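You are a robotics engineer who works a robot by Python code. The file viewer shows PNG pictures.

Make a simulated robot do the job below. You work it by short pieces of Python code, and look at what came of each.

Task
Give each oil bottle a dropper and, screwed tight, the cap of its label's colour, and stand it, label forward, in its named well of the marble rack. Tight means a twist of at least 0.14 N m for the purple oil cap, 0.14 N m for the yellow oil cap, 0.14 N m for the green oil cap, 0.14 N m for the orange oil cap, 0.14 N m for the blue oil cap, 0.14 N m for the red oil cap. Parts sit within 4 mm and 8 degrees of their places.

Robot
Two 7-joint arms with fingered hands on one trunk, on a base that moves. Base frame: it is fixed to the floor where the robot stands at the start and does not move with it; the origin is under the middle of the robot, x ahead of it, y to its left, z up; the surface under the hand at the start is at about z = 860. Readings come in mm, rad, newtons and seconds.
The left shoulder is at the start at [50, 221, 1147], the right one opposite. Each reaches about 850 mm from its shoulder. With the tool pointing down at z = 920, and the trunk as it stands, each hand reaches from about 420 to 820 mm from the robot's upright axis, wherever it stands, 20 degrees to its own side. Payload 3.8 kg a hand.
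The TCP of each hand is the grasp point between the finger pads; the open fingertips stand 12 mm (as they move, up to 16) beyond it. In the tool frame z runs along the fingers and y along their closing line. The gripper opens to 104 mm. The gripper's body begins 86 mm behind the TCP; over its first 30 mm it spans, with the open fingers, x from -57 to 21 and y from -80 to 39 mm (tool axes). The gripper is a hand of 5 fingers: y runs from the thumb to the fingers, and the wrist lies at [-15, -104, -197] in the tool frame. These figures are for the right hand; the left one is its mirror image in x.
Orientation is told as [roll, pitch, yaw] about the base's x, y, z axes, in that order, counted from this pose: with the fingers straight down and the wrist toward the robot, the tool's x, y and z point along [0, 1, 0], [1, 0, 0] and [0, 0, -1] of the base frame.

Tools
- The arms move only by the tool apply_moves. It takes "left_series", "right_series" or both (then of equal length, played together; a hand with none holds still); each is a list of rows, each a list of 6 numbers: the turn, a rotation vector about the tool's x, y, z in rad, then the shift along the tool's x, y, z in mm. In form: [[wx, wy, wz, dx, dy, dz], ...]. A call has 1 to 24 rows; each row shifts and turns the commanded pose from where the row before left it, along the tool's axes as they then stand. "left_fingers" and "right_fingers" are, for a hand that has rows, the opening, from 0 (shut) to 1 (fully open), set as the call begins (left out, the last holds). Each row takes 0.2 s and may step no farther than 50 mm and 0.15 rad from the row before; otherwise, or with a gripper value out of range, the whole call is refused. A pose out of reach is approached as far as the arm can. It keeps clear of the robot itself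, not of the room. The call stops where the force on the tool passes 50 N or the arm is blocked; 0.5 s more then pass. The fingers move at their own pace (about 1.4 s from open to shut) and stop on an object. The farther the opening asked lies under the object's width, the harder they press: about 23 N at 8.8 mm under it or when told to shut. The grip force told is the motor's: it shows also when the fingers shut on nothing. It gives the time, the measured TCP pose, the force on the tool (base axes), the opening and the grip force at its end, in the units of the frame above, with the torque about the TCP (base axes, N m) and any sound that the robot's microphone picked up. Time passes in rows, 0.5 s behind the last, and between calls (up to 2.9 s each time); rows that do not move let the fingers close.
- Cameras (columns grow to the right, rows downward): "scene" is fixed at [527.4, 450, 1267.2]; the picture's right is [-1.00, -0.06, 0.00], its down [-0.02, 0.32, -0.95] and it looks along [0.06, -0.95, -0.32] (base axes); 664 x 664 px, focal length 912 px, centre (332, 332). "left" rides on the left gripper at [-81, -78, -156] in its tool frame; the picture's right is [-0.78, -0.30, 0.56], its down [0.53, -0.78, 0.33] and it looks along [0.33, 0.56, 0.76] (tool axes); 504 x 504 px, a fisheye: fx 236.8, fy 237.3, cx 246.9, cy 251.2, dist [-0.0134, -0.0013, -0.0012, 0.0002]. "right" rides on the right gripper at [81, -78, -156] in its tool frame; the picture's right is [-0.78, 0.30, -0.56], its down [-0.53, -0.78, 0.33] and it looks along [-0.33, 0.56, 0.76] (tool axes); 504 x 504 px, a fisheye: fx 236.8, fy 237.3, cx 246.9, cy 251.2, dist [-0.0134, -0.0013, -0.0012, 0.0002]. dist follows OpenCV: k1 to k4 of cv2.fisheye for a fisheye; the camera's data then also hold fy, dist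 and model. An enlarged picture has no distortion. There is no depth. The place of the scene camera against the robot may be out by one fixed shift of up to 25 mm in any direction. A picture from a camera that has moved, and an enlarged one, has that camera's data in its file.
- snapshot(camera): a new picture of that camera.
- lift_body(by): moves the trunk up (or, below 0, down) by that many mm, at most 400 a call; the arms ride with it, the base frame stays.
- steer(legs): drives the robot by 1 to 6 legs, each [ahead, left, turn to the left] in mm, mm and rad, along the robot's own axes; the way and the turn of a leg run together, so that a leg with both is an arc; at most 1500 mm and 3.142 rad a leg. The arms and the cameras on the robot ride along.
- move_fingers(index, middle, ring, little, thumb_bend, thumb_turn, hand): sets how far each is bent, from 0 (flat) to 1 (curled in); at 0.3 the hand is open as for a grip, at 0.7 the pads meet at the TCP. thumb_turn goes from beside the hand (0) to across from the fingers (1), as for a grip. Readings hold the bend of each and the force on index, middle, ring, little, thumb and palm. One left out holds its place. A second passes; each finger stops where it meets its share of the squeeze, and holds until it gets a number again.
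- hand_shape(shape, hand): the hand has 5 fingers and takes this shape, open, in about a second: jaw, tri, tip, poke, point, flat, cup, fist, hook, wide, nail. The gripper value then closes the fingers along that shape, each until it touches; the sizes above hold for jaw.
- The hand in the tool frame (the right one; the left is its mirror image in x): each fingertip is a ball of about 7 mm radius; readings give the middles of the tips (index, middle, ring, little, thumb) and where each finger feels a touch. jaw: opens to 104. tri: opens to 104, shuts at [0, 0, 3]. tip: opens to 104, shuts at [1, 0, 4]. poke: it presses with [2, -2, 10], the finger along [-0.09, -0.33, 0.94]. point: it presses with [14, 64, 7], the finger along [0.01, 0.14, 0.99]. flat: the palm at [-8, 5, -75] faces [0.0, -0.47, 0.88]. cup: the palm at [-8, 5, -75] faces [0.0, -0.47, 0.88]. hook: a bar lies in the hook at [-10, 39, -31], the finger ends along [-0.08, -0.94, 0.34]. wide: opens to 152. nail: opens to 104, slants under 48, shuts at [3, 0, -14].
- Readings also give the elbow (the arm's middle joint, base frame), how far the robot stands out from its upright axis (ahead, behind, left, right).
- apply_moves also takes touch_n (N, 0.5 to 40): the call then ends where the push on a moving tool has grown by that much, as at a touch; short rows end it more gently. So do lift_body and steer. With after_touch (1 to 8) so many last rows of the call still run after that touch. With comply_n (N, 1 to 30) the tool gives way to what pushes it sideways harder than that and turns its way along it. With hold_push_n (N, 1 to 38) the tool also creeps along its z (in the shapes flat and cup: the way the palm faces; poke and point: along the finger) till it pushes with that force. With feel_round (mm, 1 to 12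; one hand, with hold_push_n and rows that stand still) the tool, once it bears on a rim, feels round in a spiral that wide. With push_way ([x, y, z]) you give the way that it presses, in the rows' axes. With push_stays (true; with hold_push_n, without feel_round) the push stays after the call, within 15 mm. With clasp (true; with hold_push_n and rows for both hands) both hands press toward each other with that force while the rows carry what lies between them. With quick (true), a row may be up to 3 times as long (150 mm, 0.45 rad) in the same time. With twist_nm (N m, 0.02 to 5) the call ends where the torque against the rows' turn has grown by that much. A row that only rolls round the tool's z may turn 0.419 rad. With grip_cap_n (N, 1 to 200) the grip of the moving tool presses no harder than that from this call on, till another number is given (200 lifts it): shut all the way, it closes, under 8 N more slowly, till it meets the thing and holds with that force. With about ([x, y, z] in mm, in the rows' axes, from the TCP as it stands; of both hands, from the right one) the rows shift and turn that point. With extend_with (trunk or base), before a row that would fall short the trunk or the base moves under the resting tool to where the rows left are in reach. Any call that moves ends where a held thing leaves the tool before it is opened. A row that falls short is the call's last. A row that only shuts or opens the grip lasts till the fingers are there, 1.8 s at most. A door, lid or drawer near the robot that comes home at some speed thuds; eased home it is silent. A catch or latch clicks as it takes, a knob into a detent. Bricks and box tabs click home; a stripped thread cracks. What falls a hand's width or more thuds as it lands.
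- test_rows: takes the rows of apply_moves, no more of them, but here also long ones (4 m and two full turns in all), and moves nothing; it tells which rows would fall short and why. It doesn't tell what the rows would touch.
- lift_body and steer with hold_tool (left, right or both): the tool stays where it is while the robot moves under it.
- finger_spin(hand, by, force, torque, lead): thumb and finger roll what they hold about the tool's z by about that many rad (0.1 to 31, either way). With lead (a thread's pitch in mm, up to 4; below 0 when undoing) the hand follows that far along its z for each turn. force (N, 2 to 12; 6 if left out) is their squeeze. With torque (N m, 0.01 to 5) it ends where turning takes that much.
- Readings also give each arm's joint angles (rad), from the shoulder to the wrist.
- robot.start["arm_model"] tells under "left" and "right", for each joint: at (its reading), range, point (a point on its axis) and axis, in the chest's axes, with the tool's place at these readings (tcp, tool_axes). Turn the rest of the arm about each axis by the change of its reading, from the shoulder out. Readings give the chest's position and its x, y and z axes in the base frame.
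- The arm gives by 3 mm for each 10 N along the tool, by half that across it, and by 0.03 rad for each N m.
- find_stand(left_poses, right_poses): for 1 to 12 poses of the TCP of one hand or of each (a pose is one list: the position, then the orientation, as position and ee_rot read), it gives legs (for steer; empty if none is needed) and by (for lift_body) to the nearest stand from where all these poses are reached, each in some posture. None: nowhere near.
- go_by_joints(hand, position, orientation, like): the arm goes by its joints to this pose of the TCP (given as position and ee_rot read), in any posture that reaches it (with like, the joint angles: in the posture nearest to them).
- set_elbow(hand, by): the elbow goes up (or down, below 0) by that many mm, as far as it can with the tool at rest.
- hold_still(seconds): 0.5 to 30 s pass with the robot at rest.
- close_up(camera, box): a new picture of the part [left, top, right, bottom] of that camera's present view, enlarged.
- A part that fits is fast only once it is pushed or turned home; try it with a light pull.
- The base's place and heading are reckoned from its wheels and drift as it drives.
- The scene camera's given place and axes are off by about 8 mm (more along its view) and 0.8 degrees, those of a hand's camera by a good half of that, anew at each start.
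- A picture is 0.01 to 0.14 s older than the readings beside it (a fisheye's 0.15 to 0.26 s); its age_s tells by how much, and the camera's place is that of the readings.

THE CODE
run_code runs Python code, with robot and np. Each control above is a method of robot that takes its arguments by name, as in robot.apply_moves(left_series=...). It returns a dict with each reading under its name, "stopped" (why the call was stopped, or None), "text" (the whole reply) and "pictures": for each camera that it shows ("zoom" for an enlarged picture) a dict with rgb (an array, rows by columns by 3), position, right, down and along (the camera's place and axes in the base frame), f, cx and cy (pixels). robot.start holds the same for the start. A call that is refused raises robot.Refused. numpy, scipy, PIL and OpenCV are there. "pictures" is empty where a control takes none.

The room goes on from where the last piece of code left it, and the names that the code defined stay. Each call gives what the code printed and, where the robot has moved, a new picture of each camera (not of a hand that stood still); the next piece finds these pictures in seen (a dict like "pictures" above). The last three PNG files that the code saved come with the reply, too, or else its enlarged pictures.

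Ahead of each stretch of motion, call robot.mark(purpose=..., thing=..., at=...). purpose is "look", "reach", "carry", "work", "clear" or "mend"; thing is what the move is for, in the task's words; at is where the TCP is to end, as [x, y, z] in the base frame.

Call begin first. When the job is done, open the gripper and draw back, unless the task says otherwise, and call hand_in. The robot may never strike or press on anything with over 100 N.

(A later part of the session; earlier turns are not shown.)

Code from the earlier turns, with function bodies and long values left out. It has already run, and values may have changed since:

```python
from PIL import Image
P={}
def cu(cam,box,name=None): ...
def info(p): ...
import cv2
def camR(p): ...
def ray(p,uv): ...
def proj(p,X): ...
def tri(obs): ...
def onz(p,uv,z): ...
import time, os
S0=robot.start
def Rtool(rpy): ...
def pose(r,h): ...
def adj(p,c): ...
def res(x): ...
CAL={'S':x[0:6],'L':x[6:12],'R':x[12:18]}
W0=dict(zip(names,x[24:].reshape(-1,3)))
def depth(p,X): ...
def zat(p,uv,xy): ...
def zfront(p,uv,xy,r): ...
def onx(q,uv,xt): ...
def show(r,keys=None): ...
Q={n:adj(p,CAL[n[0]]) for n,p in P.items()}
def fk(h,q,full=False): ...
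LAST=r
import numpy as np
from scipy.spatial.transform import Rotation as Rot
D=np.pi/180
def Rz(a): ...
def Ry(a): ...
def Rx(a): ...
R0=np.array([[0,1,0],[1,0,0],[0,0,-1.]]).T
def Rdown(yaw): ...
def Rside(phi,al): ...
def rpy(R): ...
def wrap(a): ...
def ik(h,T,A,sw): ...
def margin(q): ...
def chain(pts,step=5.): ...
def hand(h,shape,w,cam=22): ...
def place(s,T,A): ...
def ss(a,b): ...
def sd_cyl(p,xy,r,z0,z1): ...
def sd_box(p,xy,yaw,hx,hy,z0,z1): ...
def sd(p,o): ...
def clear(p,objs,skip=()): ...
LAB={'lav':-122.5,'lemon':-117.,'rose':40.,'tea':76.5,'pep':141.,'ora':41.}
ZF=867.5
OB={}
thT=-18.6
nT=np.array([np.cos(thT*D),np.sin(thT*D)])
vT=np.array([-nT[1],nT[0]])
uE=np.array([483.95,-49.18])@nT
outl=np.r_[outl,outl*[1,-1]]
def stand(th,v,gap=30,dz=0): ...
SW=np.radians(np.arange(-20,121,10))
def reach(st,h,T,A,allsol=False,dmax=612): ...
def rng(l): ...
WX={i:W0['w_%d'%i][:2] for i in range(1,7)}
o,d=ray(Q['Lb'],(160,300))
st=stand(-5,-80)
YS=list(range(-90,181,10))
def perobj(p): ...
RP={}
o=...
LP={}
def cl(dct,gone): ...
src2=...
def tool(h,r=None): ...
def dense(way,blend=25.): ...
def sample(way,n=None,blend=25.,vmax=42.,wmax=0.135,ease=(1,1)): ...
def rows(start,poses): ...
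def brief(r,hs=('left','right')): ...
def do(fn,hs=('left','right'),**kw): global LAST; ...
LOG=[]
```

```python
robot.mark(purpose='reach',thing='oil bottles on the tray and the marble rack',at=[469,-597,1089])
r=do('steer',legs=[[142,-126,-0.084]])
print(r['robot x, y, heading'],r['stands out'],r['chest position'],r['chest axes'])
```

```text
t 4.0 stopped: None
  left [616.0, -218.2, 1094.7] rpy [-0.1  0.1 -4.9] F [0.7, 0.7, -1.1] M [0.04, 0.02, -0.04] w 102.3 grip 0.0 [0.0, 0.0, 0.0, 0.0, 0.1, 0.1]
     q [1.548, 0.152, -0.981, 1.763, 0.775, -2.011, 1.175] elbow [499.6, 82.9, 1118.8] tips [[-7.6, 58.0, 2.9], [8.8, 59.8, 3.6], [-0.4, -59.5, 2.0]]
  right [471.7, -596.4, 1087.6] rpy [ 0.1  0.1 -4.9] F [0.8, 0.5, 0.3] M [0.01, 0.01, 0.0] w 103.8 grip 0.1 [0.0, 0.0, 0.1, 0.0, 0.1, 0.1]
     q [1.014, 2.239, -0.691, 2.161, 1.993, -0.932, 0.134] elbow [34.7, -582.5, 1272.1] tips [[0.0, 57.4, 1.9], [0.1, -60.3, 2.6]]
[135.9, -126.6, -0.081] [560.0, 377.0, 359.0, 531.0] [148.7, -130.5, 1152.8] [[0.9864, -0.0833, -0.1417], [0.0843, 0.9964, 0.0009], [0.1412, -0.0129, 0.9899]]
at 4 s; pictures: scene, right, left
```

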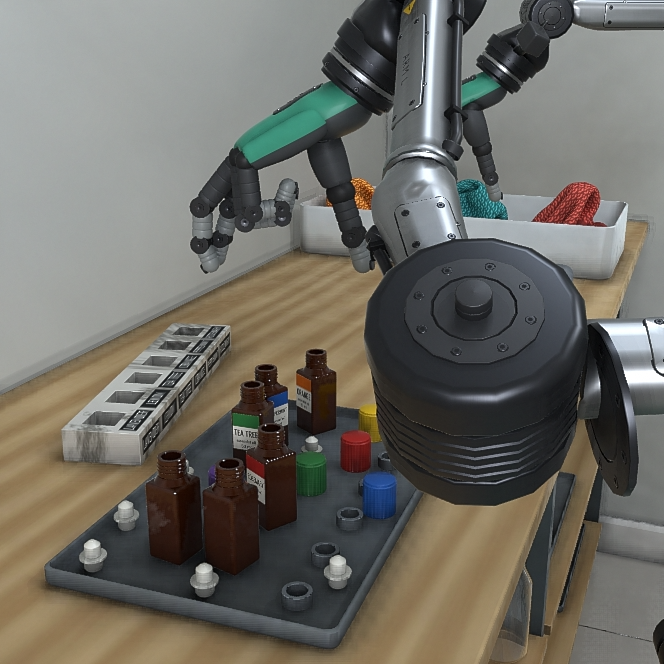

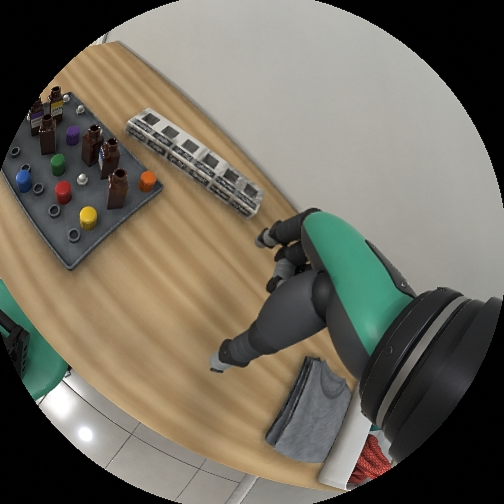

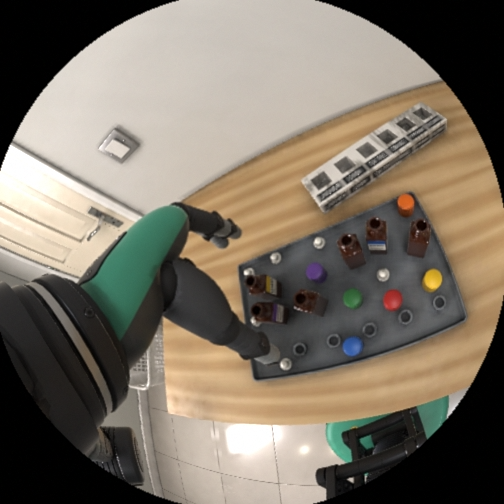

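```python
src3=r'''
from scipy.spatial import ConvexHull
from scipy.ndimage import map_coordinates, gaussian_filter
DIM=dict(d_rs=7.1,d_rf=10.35,d_rn=6.2,d_h1=10.,d_h2=11.6,d_h3=20.2,d_h4=25.,
         c_r=14.5,c_h=30.3,b_a=15.,b_h=63.,b_rn=10.9,b_H=84.4,b_ri=7.6,r_ro=11.35,r_ri=7.85,r_h=9.8,
         k_p=56.3,k_w=16.5,k_h=33.5,k_f=46.,k_b=31.5,k_e=32.)
def circ(r,z,n=60):
    t=np.arange(n)*2*np.pi/n;return np.c_[r*np.cos(t),r*np.sin(t),np.full(n,z)]
def rsq(a,z,rr=1.6):
    out=[]
    for k in range(4):
        c=Rz(k*np.pi/2)@np.array([a-rr,a-rr,0])
        for t in np.linspace(0,np.pi/2,4): out.append(c+[rr*np.cos(t+k*np.pi/2),rr*np.sin(t+k*np.pi/2),z])
    return np.array(out)
def model(k,m):
    """returns list of convex pieces, and list of extra curves (closed loops); local origin = bottom centre"""
    S=lambda *a:np.vstack(a)
    if k=='d': return [S(circ(m['d_rs']-0.8,0),circ(m['d_rs'],1.),circ(m['d_rs'],m['d_h1'])),S(circ(m['d_rf'],m['d_h1']),circ(m['d_rf'],m['d_h2'])),S(circ(m['d_rn'],m['d_h2']),circ(m['d_rn']-0.15,m['d_h3']),circ(1,m['d_h4']))],[]
    if k=='D': return model('d',m)[0][1:],[]
    if k=='c': return [S(circ(m['c_r'],0),circ(m['c_r'],m['c_h']-2.6),circ(m['c_r']-0.8,m['c_h']-0.5),circ(m['c_r']-2,m['c_h']))],[]
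    if k=='b': return [S(rsq(m['b_a']-1,0),rsq(m['b_a'],1.3),rsq(m['b_a'],m['b_h']-1.3),rsq(m['b_a']-1,m['b_h'])),S(circ(14.1,m['b_h']+1.5),circ(m['b_rn'],m['b_H']-14.5)),S(circ(m['b_rn'],m['b_H']-14.5),circ(m['b_rn'],m['b_H']-0.8),circ(m['b_rn']-0.7,m['b_H']))],[circ(m['b_ri'],m['b_H'])]
    if k=='r': return [S(circ(m['r_ro'],0),circ(m['r_ro'],m['r_h']))],[circ(m['r_ri'],m['r_h'])]
    if k=='k':
        y=2.5*m['k_p']+m['k_e'];w=m['k_w']
        box=np.array([[a,b,c] for a in(-m['k_f'],m['k_b']) for b in(-y,y) for c in(0,m['k_h'])])
        return [box],[np.array([[a,b+(2.5-i)*m['k_p'],m['k_h']] for a,b in((-w,-w),(w,-w),(w,w),(-w,w))]) for i in range(6)]
def allpts(k,m):
    a,b=model(k,m);return np.vstack(a+b)
def opose(o):
    A=Rz(o.get('yaw',0)*D)
    if 'tilt' in o: A=Rot.from_rotvec([*o['tilt'],0]).as_matrix()@A
    return np.array([*o['xy'],o['z']]),A
def hulls(p,k,T,A):
    out=[];off=0
    for pc in model(k,DIM)[0]:
        W=pc@A.T+T
        if ((W-p['position'])@p['along']).min()<10: off+=len(pc);continue
        uv=proj(p,W);H=ConvexHull(uv);out.append((H,uv,off));off+=len(pc)
    return out
def inside(H,uv,mg): return (uv@H.equations[:,:2].T+H.equations[:,2]).max(1)<mg
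def samples(p,k,T,A,step=5.):
    pcs,cur=model(k,DIM);Hs=hulls(p,k,T,A);W=allpts(k,DIM)@A.T+T;U=proj(p,W);I=[]
    def along(loop,kind):
        L=np.linalg.norm(U[np.roll(loop,-1)]-U[loop],axis=1);s=np.r_[0,np.cumsum(L)];o=[]
        for x in np.arange(step/2,s[-1],step):
            j=np.searchsorted(s,x)-1;o.append((loop[j],loop[(j+1)%len(loop)],(x-s[j])/L[j],kind))
        return o
    for j,(H,uv,off) in enumerate(Hs):
        o=np.array(along(H.vertices+off,0))
        if not len(o): continue
        u=U[o[:,0].astype(int)]*(1-o[:,2:3])+U[o[:,1].astype(int)]*o[:,2:3];ok=np.ones(len(o),bool)
        for j2,(H2,_,_) in enumerate(Hs):
            if j2!=j: ok&=~inside(H2,u,2.)
        I+=list(o[ok])
    off=sum(len(x) for x in pcs)
    for c in cur:
        loop=np.arange(len(c))+off;off+=len(c);u=U[loop]
        if np.sum(u[:,0]*np.roll(u[:,1],-1)-u[:,1]*np.roll(u[:,0],-1))<0: loop=loop[::-1]
        I+=along(loop,1)
    I=np.array(I);a=I[:,0].astype(int);b=I[:,1].astype(int);t=I[:,2:3]
    u=U[a]*(1-t)+U[b]*t;d=U[b]-U[a];d/=np.linalg.norm(d,axis=1)[:,None]
    dep=(W-p['position'])@p['along'];t3=t*dep[a,None]/(t*dep[a,None]+(1-t)*dep[b,None])
    return dict(a=a,b=b,t=t3,uv=u,n=np.c_[d[:,1],-d[:,0]],X=W[a]*(1-t3)+W[b]*t3,kind=I[:,3].astype(int))
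def sub(s,ok): return {k:v[ok] for k,v in s.items()}
def curhand(h,r):
    T,A=tool(h,r);return place(hand(h,r[h+'_shape'],max(r[h+'_grip_width'],0),cam=0),T,A)
def visible(p,s,name,objs,r,mg=1.5,hm=2.5):
    H_,W_=p['rgb'].shape[:2];uv=s['uv'];ok=(uv[:,0]>8)&(uv[:,0]<W_-8)&(uv[:,1]>8)&(uv[:,1]<H_-8)
    c=p['position'];dd=np.linalg.norm(s['X']-c,axis=1);px=p['f']/np.median((s['X']-c)@p['along'])
    for n,o in objs.items():
        if n==name or o['k'] not in 'bcdD': continue
        T,A=opose(o)
        for H,_,_ in hulls(p,o['k'],T,A):
            ins=inside(H,uv,mg*px)
            if not ins.any(): continue
            if o['k']==objs[name]['k']: ok&=~ins
            else:
                dirs=(s['X']-c)/dd[:,None];t=((T[:2]-c[:2])@dirs[:,:2].T)/np.sum(dirs[:,:2]**2,1)
                front=(t<dd) if np.linalg.norm(T[:2]-objs[name]['xy'])>8 else np.full(len(dd),T[2]>objs[name]['z'])
                ok&=~(ins&front)
    if r is not None:
        dirs=(s['X']-c)/dd[:,None]
        for h in ('left','right'):
            sp=curhand(h,r);v=sp[:,:3]-c;t=dirs@v.T;d2=(v**2).sum(1)[None]-t**2
            ok&=~((d2<(sp[:,3]+hm)**2)&(t>20)&(t<dd[:,None]+25)&(sp[:,3]<30)).any(1)
    return ok
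def edges(p,s,rng,k,minq=1.2):
    if '_g' not in p: p['_g']=gaussian_filter(p['rgb'].astype(np.float32),(1.1,1.1,0))
    g=p['_g'];ts=np.arange(-rng-1,rng+1.01,0.5);n=s['n'];tg=np.c_[-n[:,1],n[:,0]];V=0
    for w in (-1.5,0,1.5):
        pts=s['uv'][:,None]+n[:,None]*ts[None,:,None]+tg[:,None]*w
        V=V+np.stack([map_coordinates(g[...,c],[pts[...,1]-PIXOFF,pts[...,0]-PIXOFF],order=1,mode='nearest') for c in range(3)],-1)/3
    G=(V[:,4:]-V[:,:-4])/2;ts=ts[2:-2];lum=G.mean(2);mag=np.linalg.norm(G,axis=2)/1.73
    if k in 'dD': sc=np.where(lum<0,mag,0.5*mag)
    elif k=='b': sc=np.where(lum>0,mag,0)
    elif k=='c':
        sat=np.linalg.norm(V-V.mean(2,keepdims=True),axis=2);ch=np.linalg.norm(G-lum[...,None],axis=2);sc=ch+0.3*mag
    elif k in 'rk': sc=np.where((s['kind'][:,None]==1)&(lum<0),0.3*mag,mag)
    wgt=np.exp(-0.5*(ts/rng)**2);j=(sc*wgt).argmax(1);i=np.arange(len(j));jj=np.clip(j,1,len(ts)-2)
    y0,y1,y2=sc[i,jj-1],sc[i,jj],sc[i,jj+1];o=np.clip(0.5*(y0-y2)/np.minimum(y0-2*y1+y2,-1e-6),-1,1)
    return ts[jj]+0.5*o,(y1>minq)&(j==jj)
PIXOFF=0.
def track(p,name,objs,r,start=4.,fin=1.0,step=5.):
    """p calibrated picture. Shifts the model in the picture until it sits on edges; returns edge observations"""
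    o=objs[name];T,A=opose(o);s=samples(p,o['k'],T,A,step);s=sub(s,visible(p,s,name,objs,r))
    if len(s['a'])<12: return None
    px=p['f']/np.median((s['X']-p['position'])@p['along']);uv0=s['uv'].copy();c=uv0.mean(0);sz=np.abs(uv0-c).max()
    J=np.c_[s['n'],(s['n']*(uv0-c)).sum(1)/sz,(s['n']*((uv0-c)@[[0,1],[-1,0]])).sum(1)/sz];x=np.zeros(4)
    for rg in np.geomspace(start,fin,5):
        s['uv']=uv0+s['n']*(J@x)[:,None];e,ok=edges(p,s,max(3,rg*px),o['k'])
        if ok.sum()<10: return None
        y=e+J@x;lam=np.diag([.01,.01,3,3])
        for _ in range(8):
            w=ok/(1+((y-J@x)/(0.3*rg*px))**2);x=np.linalg.solve((J*w[:,None]).T@J+lam,(J*w[:,None]).T@y)
    s['e']=s['uv']+s['n']*e[:,None];ok&=np.abs(y-J@x)<max(2,0.7*px);s=sub(s,ok);s['px']=np.full(ok.sum(),px)
    return s if ok.sum()>=10 else None
SHOTS=[];GROUPS=[]
CAMI={'scene':'S','left':'L','right':'R'}
def newgroup(old=False):
    GROUPS.append(dict(r={k:v for k,v in LAST.items() if k!='pictures'},old=old,cam={},d={}));return len(GROUPS)-1
def calp(sh):
    p=sh['p'];c=CAL[sh['c']]+GROUPS[sh['g']]['d'].get(sh['c'],0);q=adj(p,c)
    if GROUPS[sh['g']]['old'] and sh['c']!='S':
        Rb=Rot.from_rotvec(OLD[3:]).as_matrix();q['position']=Rb@q['position']+OLD[:3]
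        for a in('right','down','along'): q[a]=Rb@q[a]
    return q
OLD=np.zeros(6)
def shot(cam,X,rad,g):
    G=GROUPS[g]
    if cam not in G['cam']: G['cam'][cam]=robot.snapshot(camera=cam)['pictures'][cam]
    f=adj(G['cam'][cam],CAL[CAMI[cam]]);X=np.array(X,float);N=f['rgb'].shape[0];c=proj(f,X)[0]
    if cam!='scene' and np.hypot(c[0]-247,c[1]-251)>250: return None
    if not(0<c[0]<N and 0<c[1]<N): return None
    hs=max(N/12,f['f']*rad/np.linalg.norm(X-f['position'])*1.1);hs=min(hs,N/2);c=np.clip(c,hs,N-hs)
    box=[int(round(c[0]-hs)),int(round(c[1]-hs))];box+= [min(N,box[0]+int(2*hs)),min(N,box[1]+int(2*hs))]
    p=robot.close_up(camera=cam,box=box)['pictures']['zoom']
    return dict(p=p,c=CAMI[cam],g=g,obs={})
def upright(q,X,rad,N=500):
    z=np.array(X,float)-q['position'];d=np.linalg.norm(z);z/=d;x=np.cross(z,[0,0,1.]);x/=np.linalg.norm(x);y=np.cross(z,x)
    v=dict(position=q['position'],right=x,down=y,along=z,f=N/2*d/rad,cx=N/2,cy=N/2)
    K=lambda p:np.array([[p['f'],0,p['cx']],[0,p['f'],p['cy']],[0,0,1]])
    Hm=K(v)@camR(v).T@camR(q)@np.linalg.inv(K(q));v['rgb']=cv2.warpPerspective(q['rgb'],Hm,(N,N),flags=cv2.INTER_CUBIC);v['H']=Hm
    return v
def draw(sh,X,rad,objs=None,names=(),N=500,pts=None,showobs=True,gamma=0.8):
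    v=upright(calp(sh),X,rad,N);im=(255*(v['rgb']/255.)**gamma).astype(np.uint8).copy()
    if showobs:
        for n,s in sh['obs'].items():
            for u in cv2.perspectiveTransform(s['e'][None].astype(float),v['H'])[0]: cv2.circle(im,tuple(np.round(u).astype(int).tolist()),1,(255,0,255),-1)
    for n in names:
        s=samples(v,objs[n]['k'],*opose(objs[n]),step=6)
        for u in s['uv']:
            i,j=np.round(u).astype(int)
            if 0<=i<N-1 and 0<=j<N-1: im[j:j+2,i:i+2]=(0,255,255)
    if pts is not None:
        for u in proj(v,pts): cv2.drawMarker(im,tuple(np.round(u).astype(int).tolist()),(255,0,0),cv2.MARKER_CROSS,9,1)
    sh['v']=v
    return im
def sheet(ims,name,cols=3):
    ims=list(ims)
    while len(ims)%cols: ims.append(np.zeros_like(ims[0]))
    Image.fromarray(np.vstack([np.hstack(ims[i:i+cols]) for i in range(0,len(ims),cols)])).save(name+'.png')
MID={'b':(45,52),'c':(15,26),'d':(12,20),'D':(17,20),'r':(5,18),'k':(25,185)}
def mid(o): return np.array([*o['xy'],o['z']+MID[o['k']][0]])
'''
open('vis.py','w').write(src3);exec(src3)
OB['rack']=dict(k='k',xy=np.array([803.7,-499.6]),z=861.7,yaw=-5.2)
g=newgroup();new=[]
t0=time.time()
for cam in ('left','right'):
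    for n,o in OB.items():
        if o['k'] in 'bcd':
            sh=shot(cam,mid(o),MID[o['k']][1],g)
            if sh: sh['main']=n;new.append(sh)
    for i in range(3):
        X=np.array([*(WX[2*i+1]+WX[2*i+2])/2,885]);sh=shot(cam,X,75,g);sh['main']='rack';sh['X']=X;new.append(sh)
print(time.time()-t0,len(new))
G1=new
sheet([draw(sh,mid(OB[sh['main']]),MID[OB[sh['main']]['k']][1],OB,[sh['main']],N=250) for sh in new if sh['c']=='L' and sh['main']!='rack'],'a',6)
sheet([draw(sh,mid(OB[sh['main']]),MID[OB[sh['main']]['k']][1],OB,[sh['main']],N=250) for sh in new if sh['c']=='R' and sh['main']!='rack'],'b',6)
sheet([draw(sh,sh['X'],75,OB,['rack'],N=450) for sh in new if sh['main']=='rack'],'c',3)
```

```text
28.218207359313965 39
at 4 s; pictures: a.png, b.png, c.png
```

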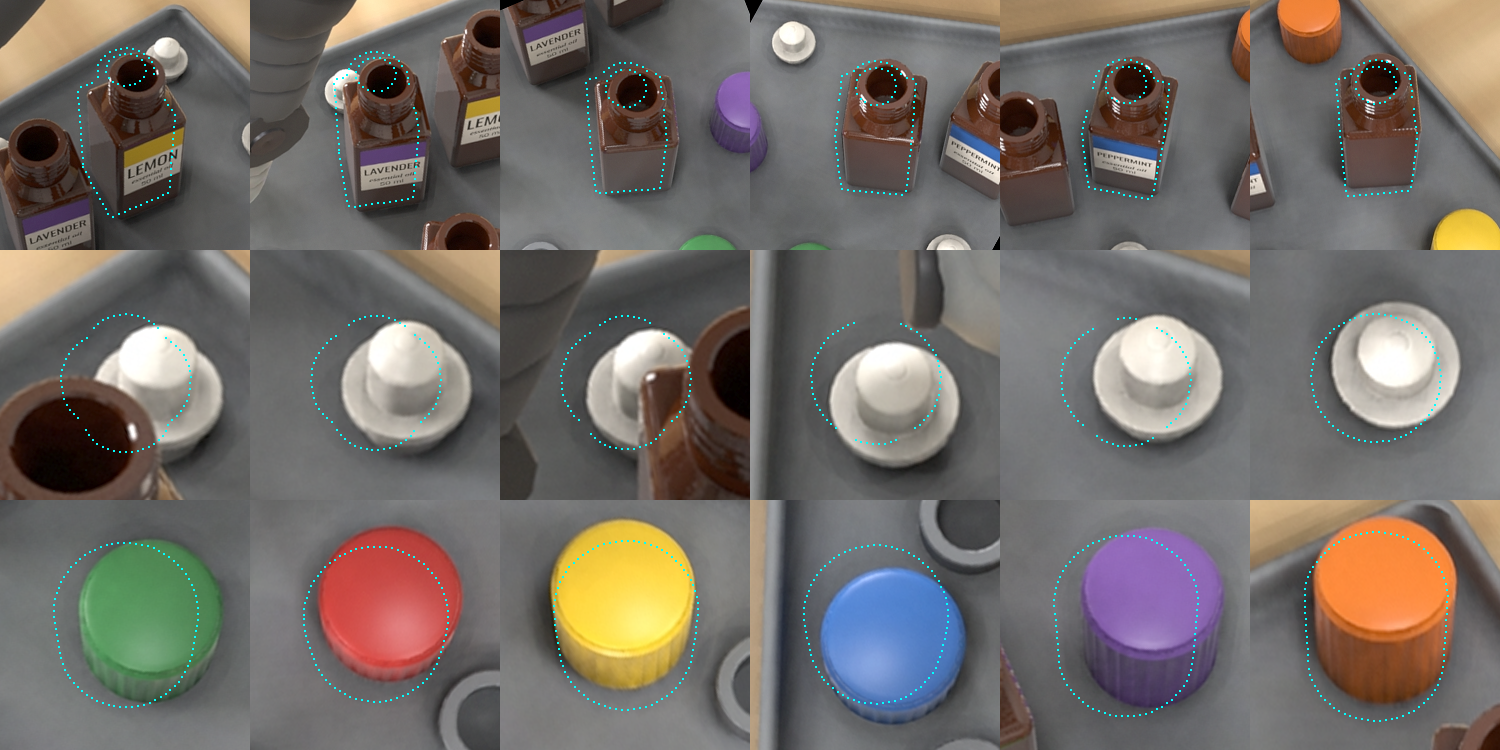

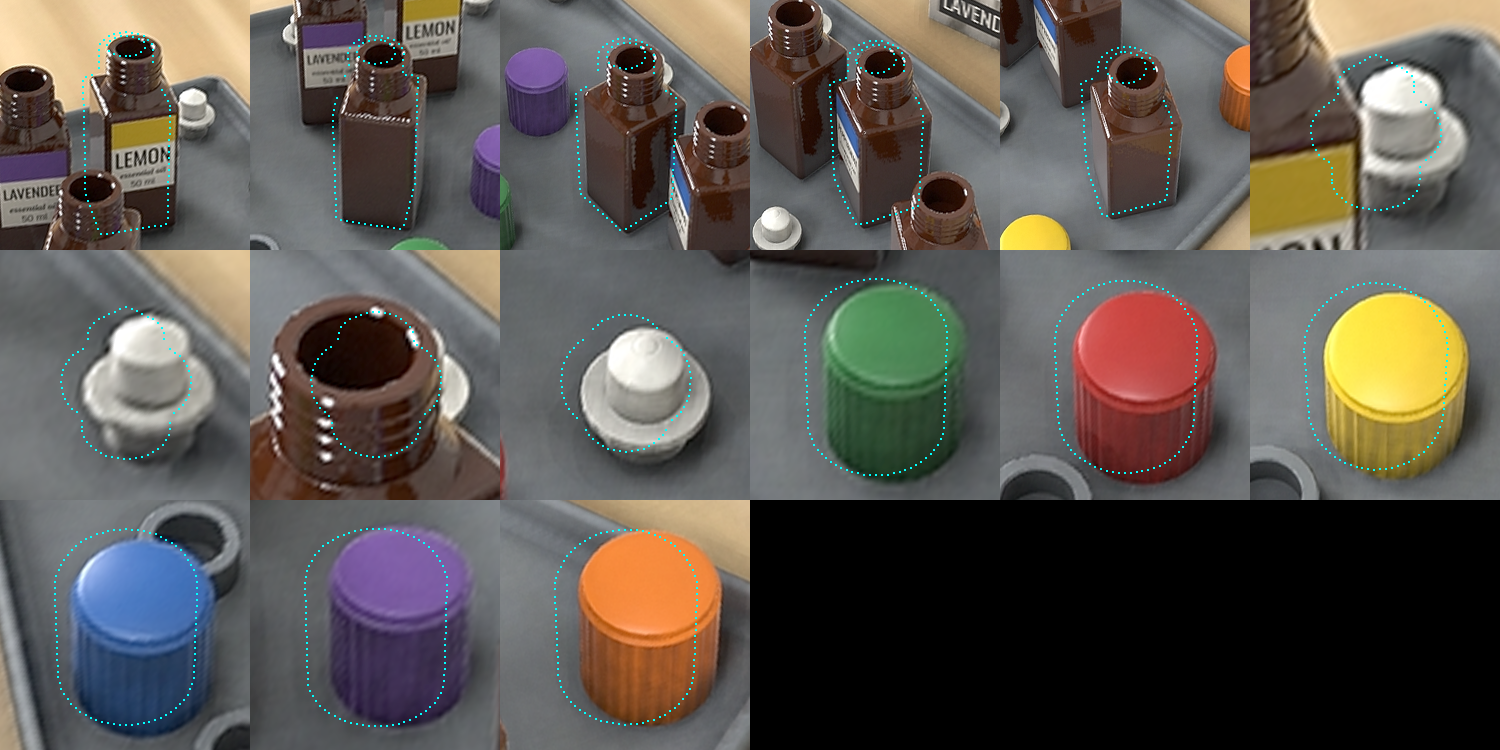

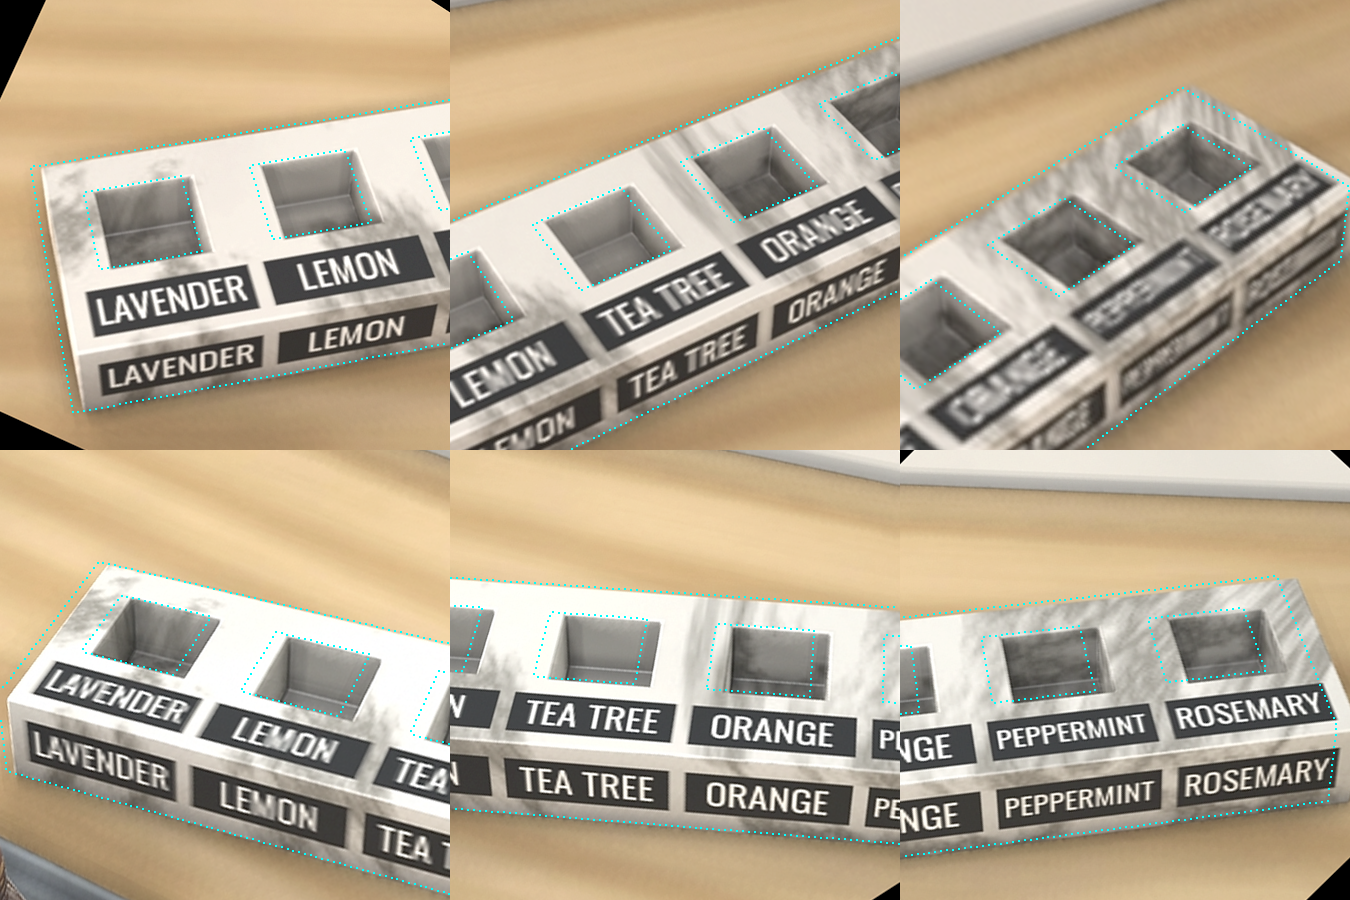

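```python
PIXOFF=0.5
src4=r'''
from scipy.sparse import lil_matrix
def obsres(q,s,L,T,A):
    X=(L[s['a']]*(1-s['t'])+L[s['b']]*s['t'])@A.T+T
    return ((proj(q,X)-s['e'])*s['n']).sum(1)/s['px']
DIM0=dict(DIM)
EXTRA=[]   # (shot, callable giving 3D point, uv, sigma mm)
def ba(shots,free,dims=(),cal='SLR',old=True,floor=True,iters=4,gsig=(0.25,0.0008),verbose=True,extra=True):
    global OLD
    Pm=[]  # getter/setter, step, prior mean, prior sigma, dependency
    def add(c,k,step,mu,sg,dep): Pm.append((c,k,step,mu,sg,dep))
    for c in cal:
        for i in range(6): add(CAL[c],i,0.05 if i<3 else 1e-4,0,(15 if c=='S' else 3.) if i<3 else (0.01 if c=='S' else 0.006),('c',c))
    if old:
        for i in range(6): add(OLD,i,0.05 if i<3 else 1e-4,0,[8,8,1,0.002,0.002,0.015][i],('old',))
    if gsig:
        for g,c in sorted({(s['g'],s['c']) for s in shots if s['c']!='S'}):
            d=GROUPS[g]['d'].setdefault(c,np.zeros(6))
            for i in range(6): add(d,i,0.05 if i<3 else 1e-4,0,gsig[0] if i<3 else gsig[1],('g',g,c))
    for n,what in free.items():
        o=ST[n]
        if 'x' in what: add(o['xy'],0,0.05,o['xy'][0],30,('o',n));add(o['xy'],1,0.05,o['xy'][1],30,('o',n))
        if 'y' in what: add(o,'yaw',0.05,o['yaw'],10,('o',n))
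        if 'z' in what: add(o,'z',0.05,o['z'],5,('o',n))
        if 't' in what:
            o.setdefault('tilt',np.zeros(2));add(o['tilt'],0,1e-3,0,0.08,('o',n));add(o['tilt'],1,1e-3,0,0.08,('o',n))
    if floor: add(FL,'z',0.05,FL['z'],5,('all',))
    for k in dims: add(DIM,k,0.02,DIM0[k],0.7,('k',k[0]))
    items=[(sh,n) for sh in shots for n in sh['obs'] if n in ST]
    ex=[e for e in EXTRA] if extra else []
    def dep(it,d):
        sh,n=it
        if d[0]=='c': return sh['c']==d[1]
        if d[0]=='old': return GROUPS[sh['g']]['old']
        if d[0]=='g': return sh['g']==d[1] and sh['c']==d[2]
        if d[0]=='o': return n==d[1]
        if d[0]=='k': return ST[n]['k'].lower()==d[1]
        return True
    def ev(idx):
        for o in ST.values():
            if o.get('onfloor'): o['z']=FL['z']
        Ls={};qs={};out=[]
        for i in idx:
            sh,n=items[i];o=ST[n]
            if o['k'] not in Ls: Ls[o['k']]=allpts(o['k'],DIM)
            if id(sh) not in qs: qs[id(sh)]=calp(sh)
            out.append(obsres(qs[id(sh)],sh['obs'][n],Ls[o['k']],*opose(o)))
        return out
    def evx():
        out=[np.zeros(0)]
        for sh,f,uv,sg in ex:
            o,d=ray(calp(sh),uv);out.append(np.cross(d,f()-o)/sg)
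        return np.concatenate(out)
    off=np.r_[0,np.cumsum([len(sh['obs'][n]['a']) for sh,n in items])];M=off[-1]
    sig=np.concatenate([np.full(len(sh['obs'][n]['a']),max(0.15,np.linalg.norm(sh['obs'][n]['X'][0]-sh['p']['position'])*(0.0002 if sh['c']=='S' else 0.0007))) for sh,n in items])
    wn=np.concatenate([np.full(len(sh['obs'][n]['a']),min(1,(40 if ST[n]['k']=='k' else 16)/len(sh['obs'][n]['a']))) for sh,n in items])
    deps={}
    for p in Pm:
        if p[5] not in deps: deps[p[5]]=[i for i,it in enumerate(items) if dep(it,p[5])]
    for it in range(iters):
        r0=ev(range(len(items)));r=np.concatenate(r0);x0=evx()
        if it<2:
            J=np.zeros((M,len(Pm)));Jx=np.zeros((len(x0),len(Pm)))
            for j,(c,k,stp,mu,sg,d) in enumerate(Pm):
                c[k]+=stp;r1=ev(deps[d]);x1=evx();c[k]-=stp;Jx[:,j]=(x1-x0)/stp
                for i,v in zip(deps[d],r1): J[off[i]:off[i+1],j]=(v-r0[i])/stp
        pr=np.array([(c[k]-mu)/sg for c,k,_,mu,sg,_ in Pm]);ps=np.array([1/p[4] for p in Pm]);dx=np.zeros(len(Pm))
        for sc in ([20,6,3,2,1.5,1.5] if it==0 else [1.5]*3):
            w=wn/sig**2/(1+((r+J@dx)/sig/sc)**2)
            Hh=(J*w[:,None]).T@J+np.diag(ps**2)+Jx.T@Jx;dx=-np.linalg.solve(Hh,(J*w[:,None]).T@r+ps*pr+Jx.T@x0)
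        for (c,k,*_),v in zip(Pm,dx): c[k]+=v
    r=np.concatenate(ev(range(len(items))));sdv=np.sqrt(np.diag(np.linalg.inv(Hh)))
    if verbose:
        print('edges',M,'median|r| mm',round(float(np.median(np.abs(r))),3),'extra',evx().round(1) if len(ex) else '')
        for c in cal:
            j=[i for i,p in enumerate(Pm) if p[5]==('c',c)];print(c,CAL[c][:3],np.degrees(CAL[c][3:]),'sd',sdv[j[:3]],np.degrees(sdv[j[3:]]))
        if old: print('OLD',OLD[:3],np.degrees(OLD[3:]))
        if floor: print('floor',round(FL['z'],2))
        if dims: print({k:round(float(DIM[k]),2) for k in dims})
    return {n:sdv[[i for i,p in enumerate(Pm) if p[5]==('o',n)]] for n in free}
def retrack(shots,objs,start=4.,fin=0.8):
    for sh in shots:
        q=calp(sh);q['_g']=sh['p'].setdefault('_g',gaussian_filter(sh['p']['rgb'].astype(np.float32),(1.1,1.1,0)));sh['obs']={}
        objs_=sh.setdefault('objs',list(objs));oo={n:ST[n] for n in objs_}
        G=GROUPS[sh['g']]
        for n in ([sh['main']] if isinstance(sh.get('main'),str) else sh.get('main',objs_)):
            o=ST[n]
            if o['k'] not in 'bcdDk': continue
            if (mid(o)-q['position'])@q['along']<30: continue
            u=proj(q,mid(o))[0];N=q['rgb'].shape[0]
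            if o['k']!='k' and not(0<u[0]<N and 0<u[1]<N): continue
            s=track(q,n,oo,G['r'],start,fin)
            if s is not None: sh['obs'][n]=s
'''
open('ba.py','w').write(src4);exec(src4)
ST=dict(OB);FL={'z':ZF}
for n,o in ST.items():
    if o['k'] in 'bcdr': o['onfloor']=True
GROUPS.append(dict(r={k:v for k,v in S0.items() if k!='pictures'},old=True,cam={},d={}));g0=len(GROUPS)-1
G0=[dict(p=P[n],c=n[0],g=g0,obs={},name=n) for n in ['L1','L3','L4','L5','R1','R2','R3','R4','Sa','Sb','Sc','S1','S2','S3','S4','S5','S6']]
PRES=[n for n in OB if n!='floor']
t0=time.time();retrack(G0,PRES,2.,0.8)
# shift everything by the apparent drift, track the new views, shift back is left to the adjustment
for n in PRES: ST[n]['xy']+=[-0.5,-4.2]
OLD[:3]=[-0.5,-4.2,0];CAL['S']=CAL['S'].copy();CAL['L']=CAL['L'].copy();CAL['R']=CAL['R'].copy();CAL['S'][:3]+=camR(P['Sa']).T@[-0.5,-4.2,0]
retrack(G1,PRES,4.,0.8);print(time.time()-t0)
FREE={n:('xy' if ST[n]['k']=='b' else 'x') for n in PRES if ST[n]['k'] in 'bcd'};FREE['rack']='xyz'
DIMS=[k for k in DIM if k[0]!='r']
ba(G0+G1,FREE,DIMS);print(time.time()-t0)
retrack(G0+G1,PRES,1.2,0.6);sdv=ba(G0+G1,FREE,DIMS)
for n in FREE: print(n,ST[n]['xy'],round(ST[n].get('yaw',0),1),round(ST[n]['z'],1),sdv[n])
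sheet([draw(sh,mid(OB[sh['main']]),MID[OB[sh['main']]['k']][1],OB,[sh['main']],N=250) for sh in G1 if sh['main']!='rack'],'a',7)
sheet([draw(sh,sh['X'],75,OB,['rack'],N=450) for sh in G1 if sh['main']=='rack'],'b',3)
```

```text
9.766773700714111
edges 12010 median|r| mm 0.121 extra 
S [-19.94  14.22  -3.12] [ 0.67  0.25 -0.02] sd [3.67 1.95 3.79] [0.01 0.2  0.07]
L [ 2.85  1.39 -3.06] [ 0.03  0.55 -0.14] sd [2.02 2.02 1.91] [0.12 0.08 0.16]
R [-0.72 -3.17  0.16] [ 0.21 -0.02 -0.23] sd [2.06 2.04 1.95] [0.12 0.08 0.16]
OLD [-0.92 -1.48  0.17] [ 0.04  0.12 -0.2 ]
floor 866.57
{'d_rs': 6.85, 'd_rf': 10.22, 'd_rn': 6.19, 'd_h1': 9.71, 'd_h2': 11.46, 'd_h3': 20.24, 'd_h4': 24.31, 'c_r': 14.39, 'c_h': 30.94, 'b_a': 15.16, 'b_h': 63.49, 'b_rn': 10.84, 'b_H': 84.02, 'b_ri': 7.61, 'k_p': 57.03, 'k_w': 16.41, 'k_h': 32.77, 'k_f': 46.47, 'k_b': 31.4, 'k_e': 32.17}
12.263437509536743
edges 12176 median|r| mm 0.112 extra 
S [-20.26  14.23  -2.7 ] [ 0.67  0.26 -0.02] sd [3.67 1.95 3.8 ] [0.01 0.2  0.07]
L [ 2.99  1.28 -2.76] [ 0.05  0.57 -0.15] sd [2.02 2.02 1.91] [0.12 0.08 0.16]
R [-0.64 -3.32  0.36] [ 0.19 -0.01 -0.23] sd [2.06 2.04 1.95] [0.12 0.08 0.16]
OLD [-0.85 -1.26  0.25] [ 0.06  0.12 -0.21]
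floor 866.53
{'d_rs': 6.87, 'd_rf': 10.22, 'd_rn': 6.19, 'd_h1': 9.64, 'd_h2': 11.46, 'd_h3': 20.25, 'd_h4': 24.32, 'c_r': 14.42, 'c_h': 30.91, 'b_a': 15.16, 'b_h': 63.63, 'b_rn': 10.82, 'b_H': 84.02, 'b_ri': 7.65, 'k_p': 57.02, 'k_w': 16.41, 'k_h': 32.71, 'k_f': 46.47, 'k_b': 31.4, 'k_e': 32.22}
lemon [ 703.82 -168.22] -116.8 866.5 [2.32 2.32 0.46]
lav [ 657.46 -157.58] -121.4 866.5 [2.28 2.28 0.39]
rose [ 634.18 -224.69] 40.8 866.5 [2.18 2.17 0.32]
tea [ 662.92 -321.41] 72.9 866.5 [2.15 2.13 0.37]
pep [ 655.85 -367.25] 140.5 866.5 [2.13 2.12 0.35]
ora [ 610.53 -416.44] 39.3 866.5 [2.09 2.08 0.38]
d1 [ 762.64 -142.9 ] 0 866.5 [2.45 2.44]
d2 [ 753.65 -204.92] 0 866.5 [2.36 2.35]
d3 [ 671.28 -115.33] 0 866.5 [2.35 2.36]
d4 [ 574.47 -131.34] 0 866.5 [2.24 2.26]
d5 [ 724.34 -287.27] 0 866.5 [2.25 2.23]
d6 [ 609.86 -341.78] 0 866.5 [2.08 2.08]
green [ 606.51 -281.4 ] 0 866.5 [2.1 2.1]
red [ 567.13 -330.44] 0 866.5 [2.05 2.05]
yellow [ 551.8  -398.44] 0 866.5 [2.04 2.04]
blue [ 544.25 -244.69] 0 866.5 [2.09 2.09]
purple [ 679.05 -254.08] 0 866.5 [2.21 2.19]
orange [ 673.94 -448.29] 0 866.5 [2.17 2.16]
rack [ 804.74 -506.26] -5.1 861.7 [2.43 2.39 0.21 2.13]
at 4 s; pictures: a.png, b.png
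```

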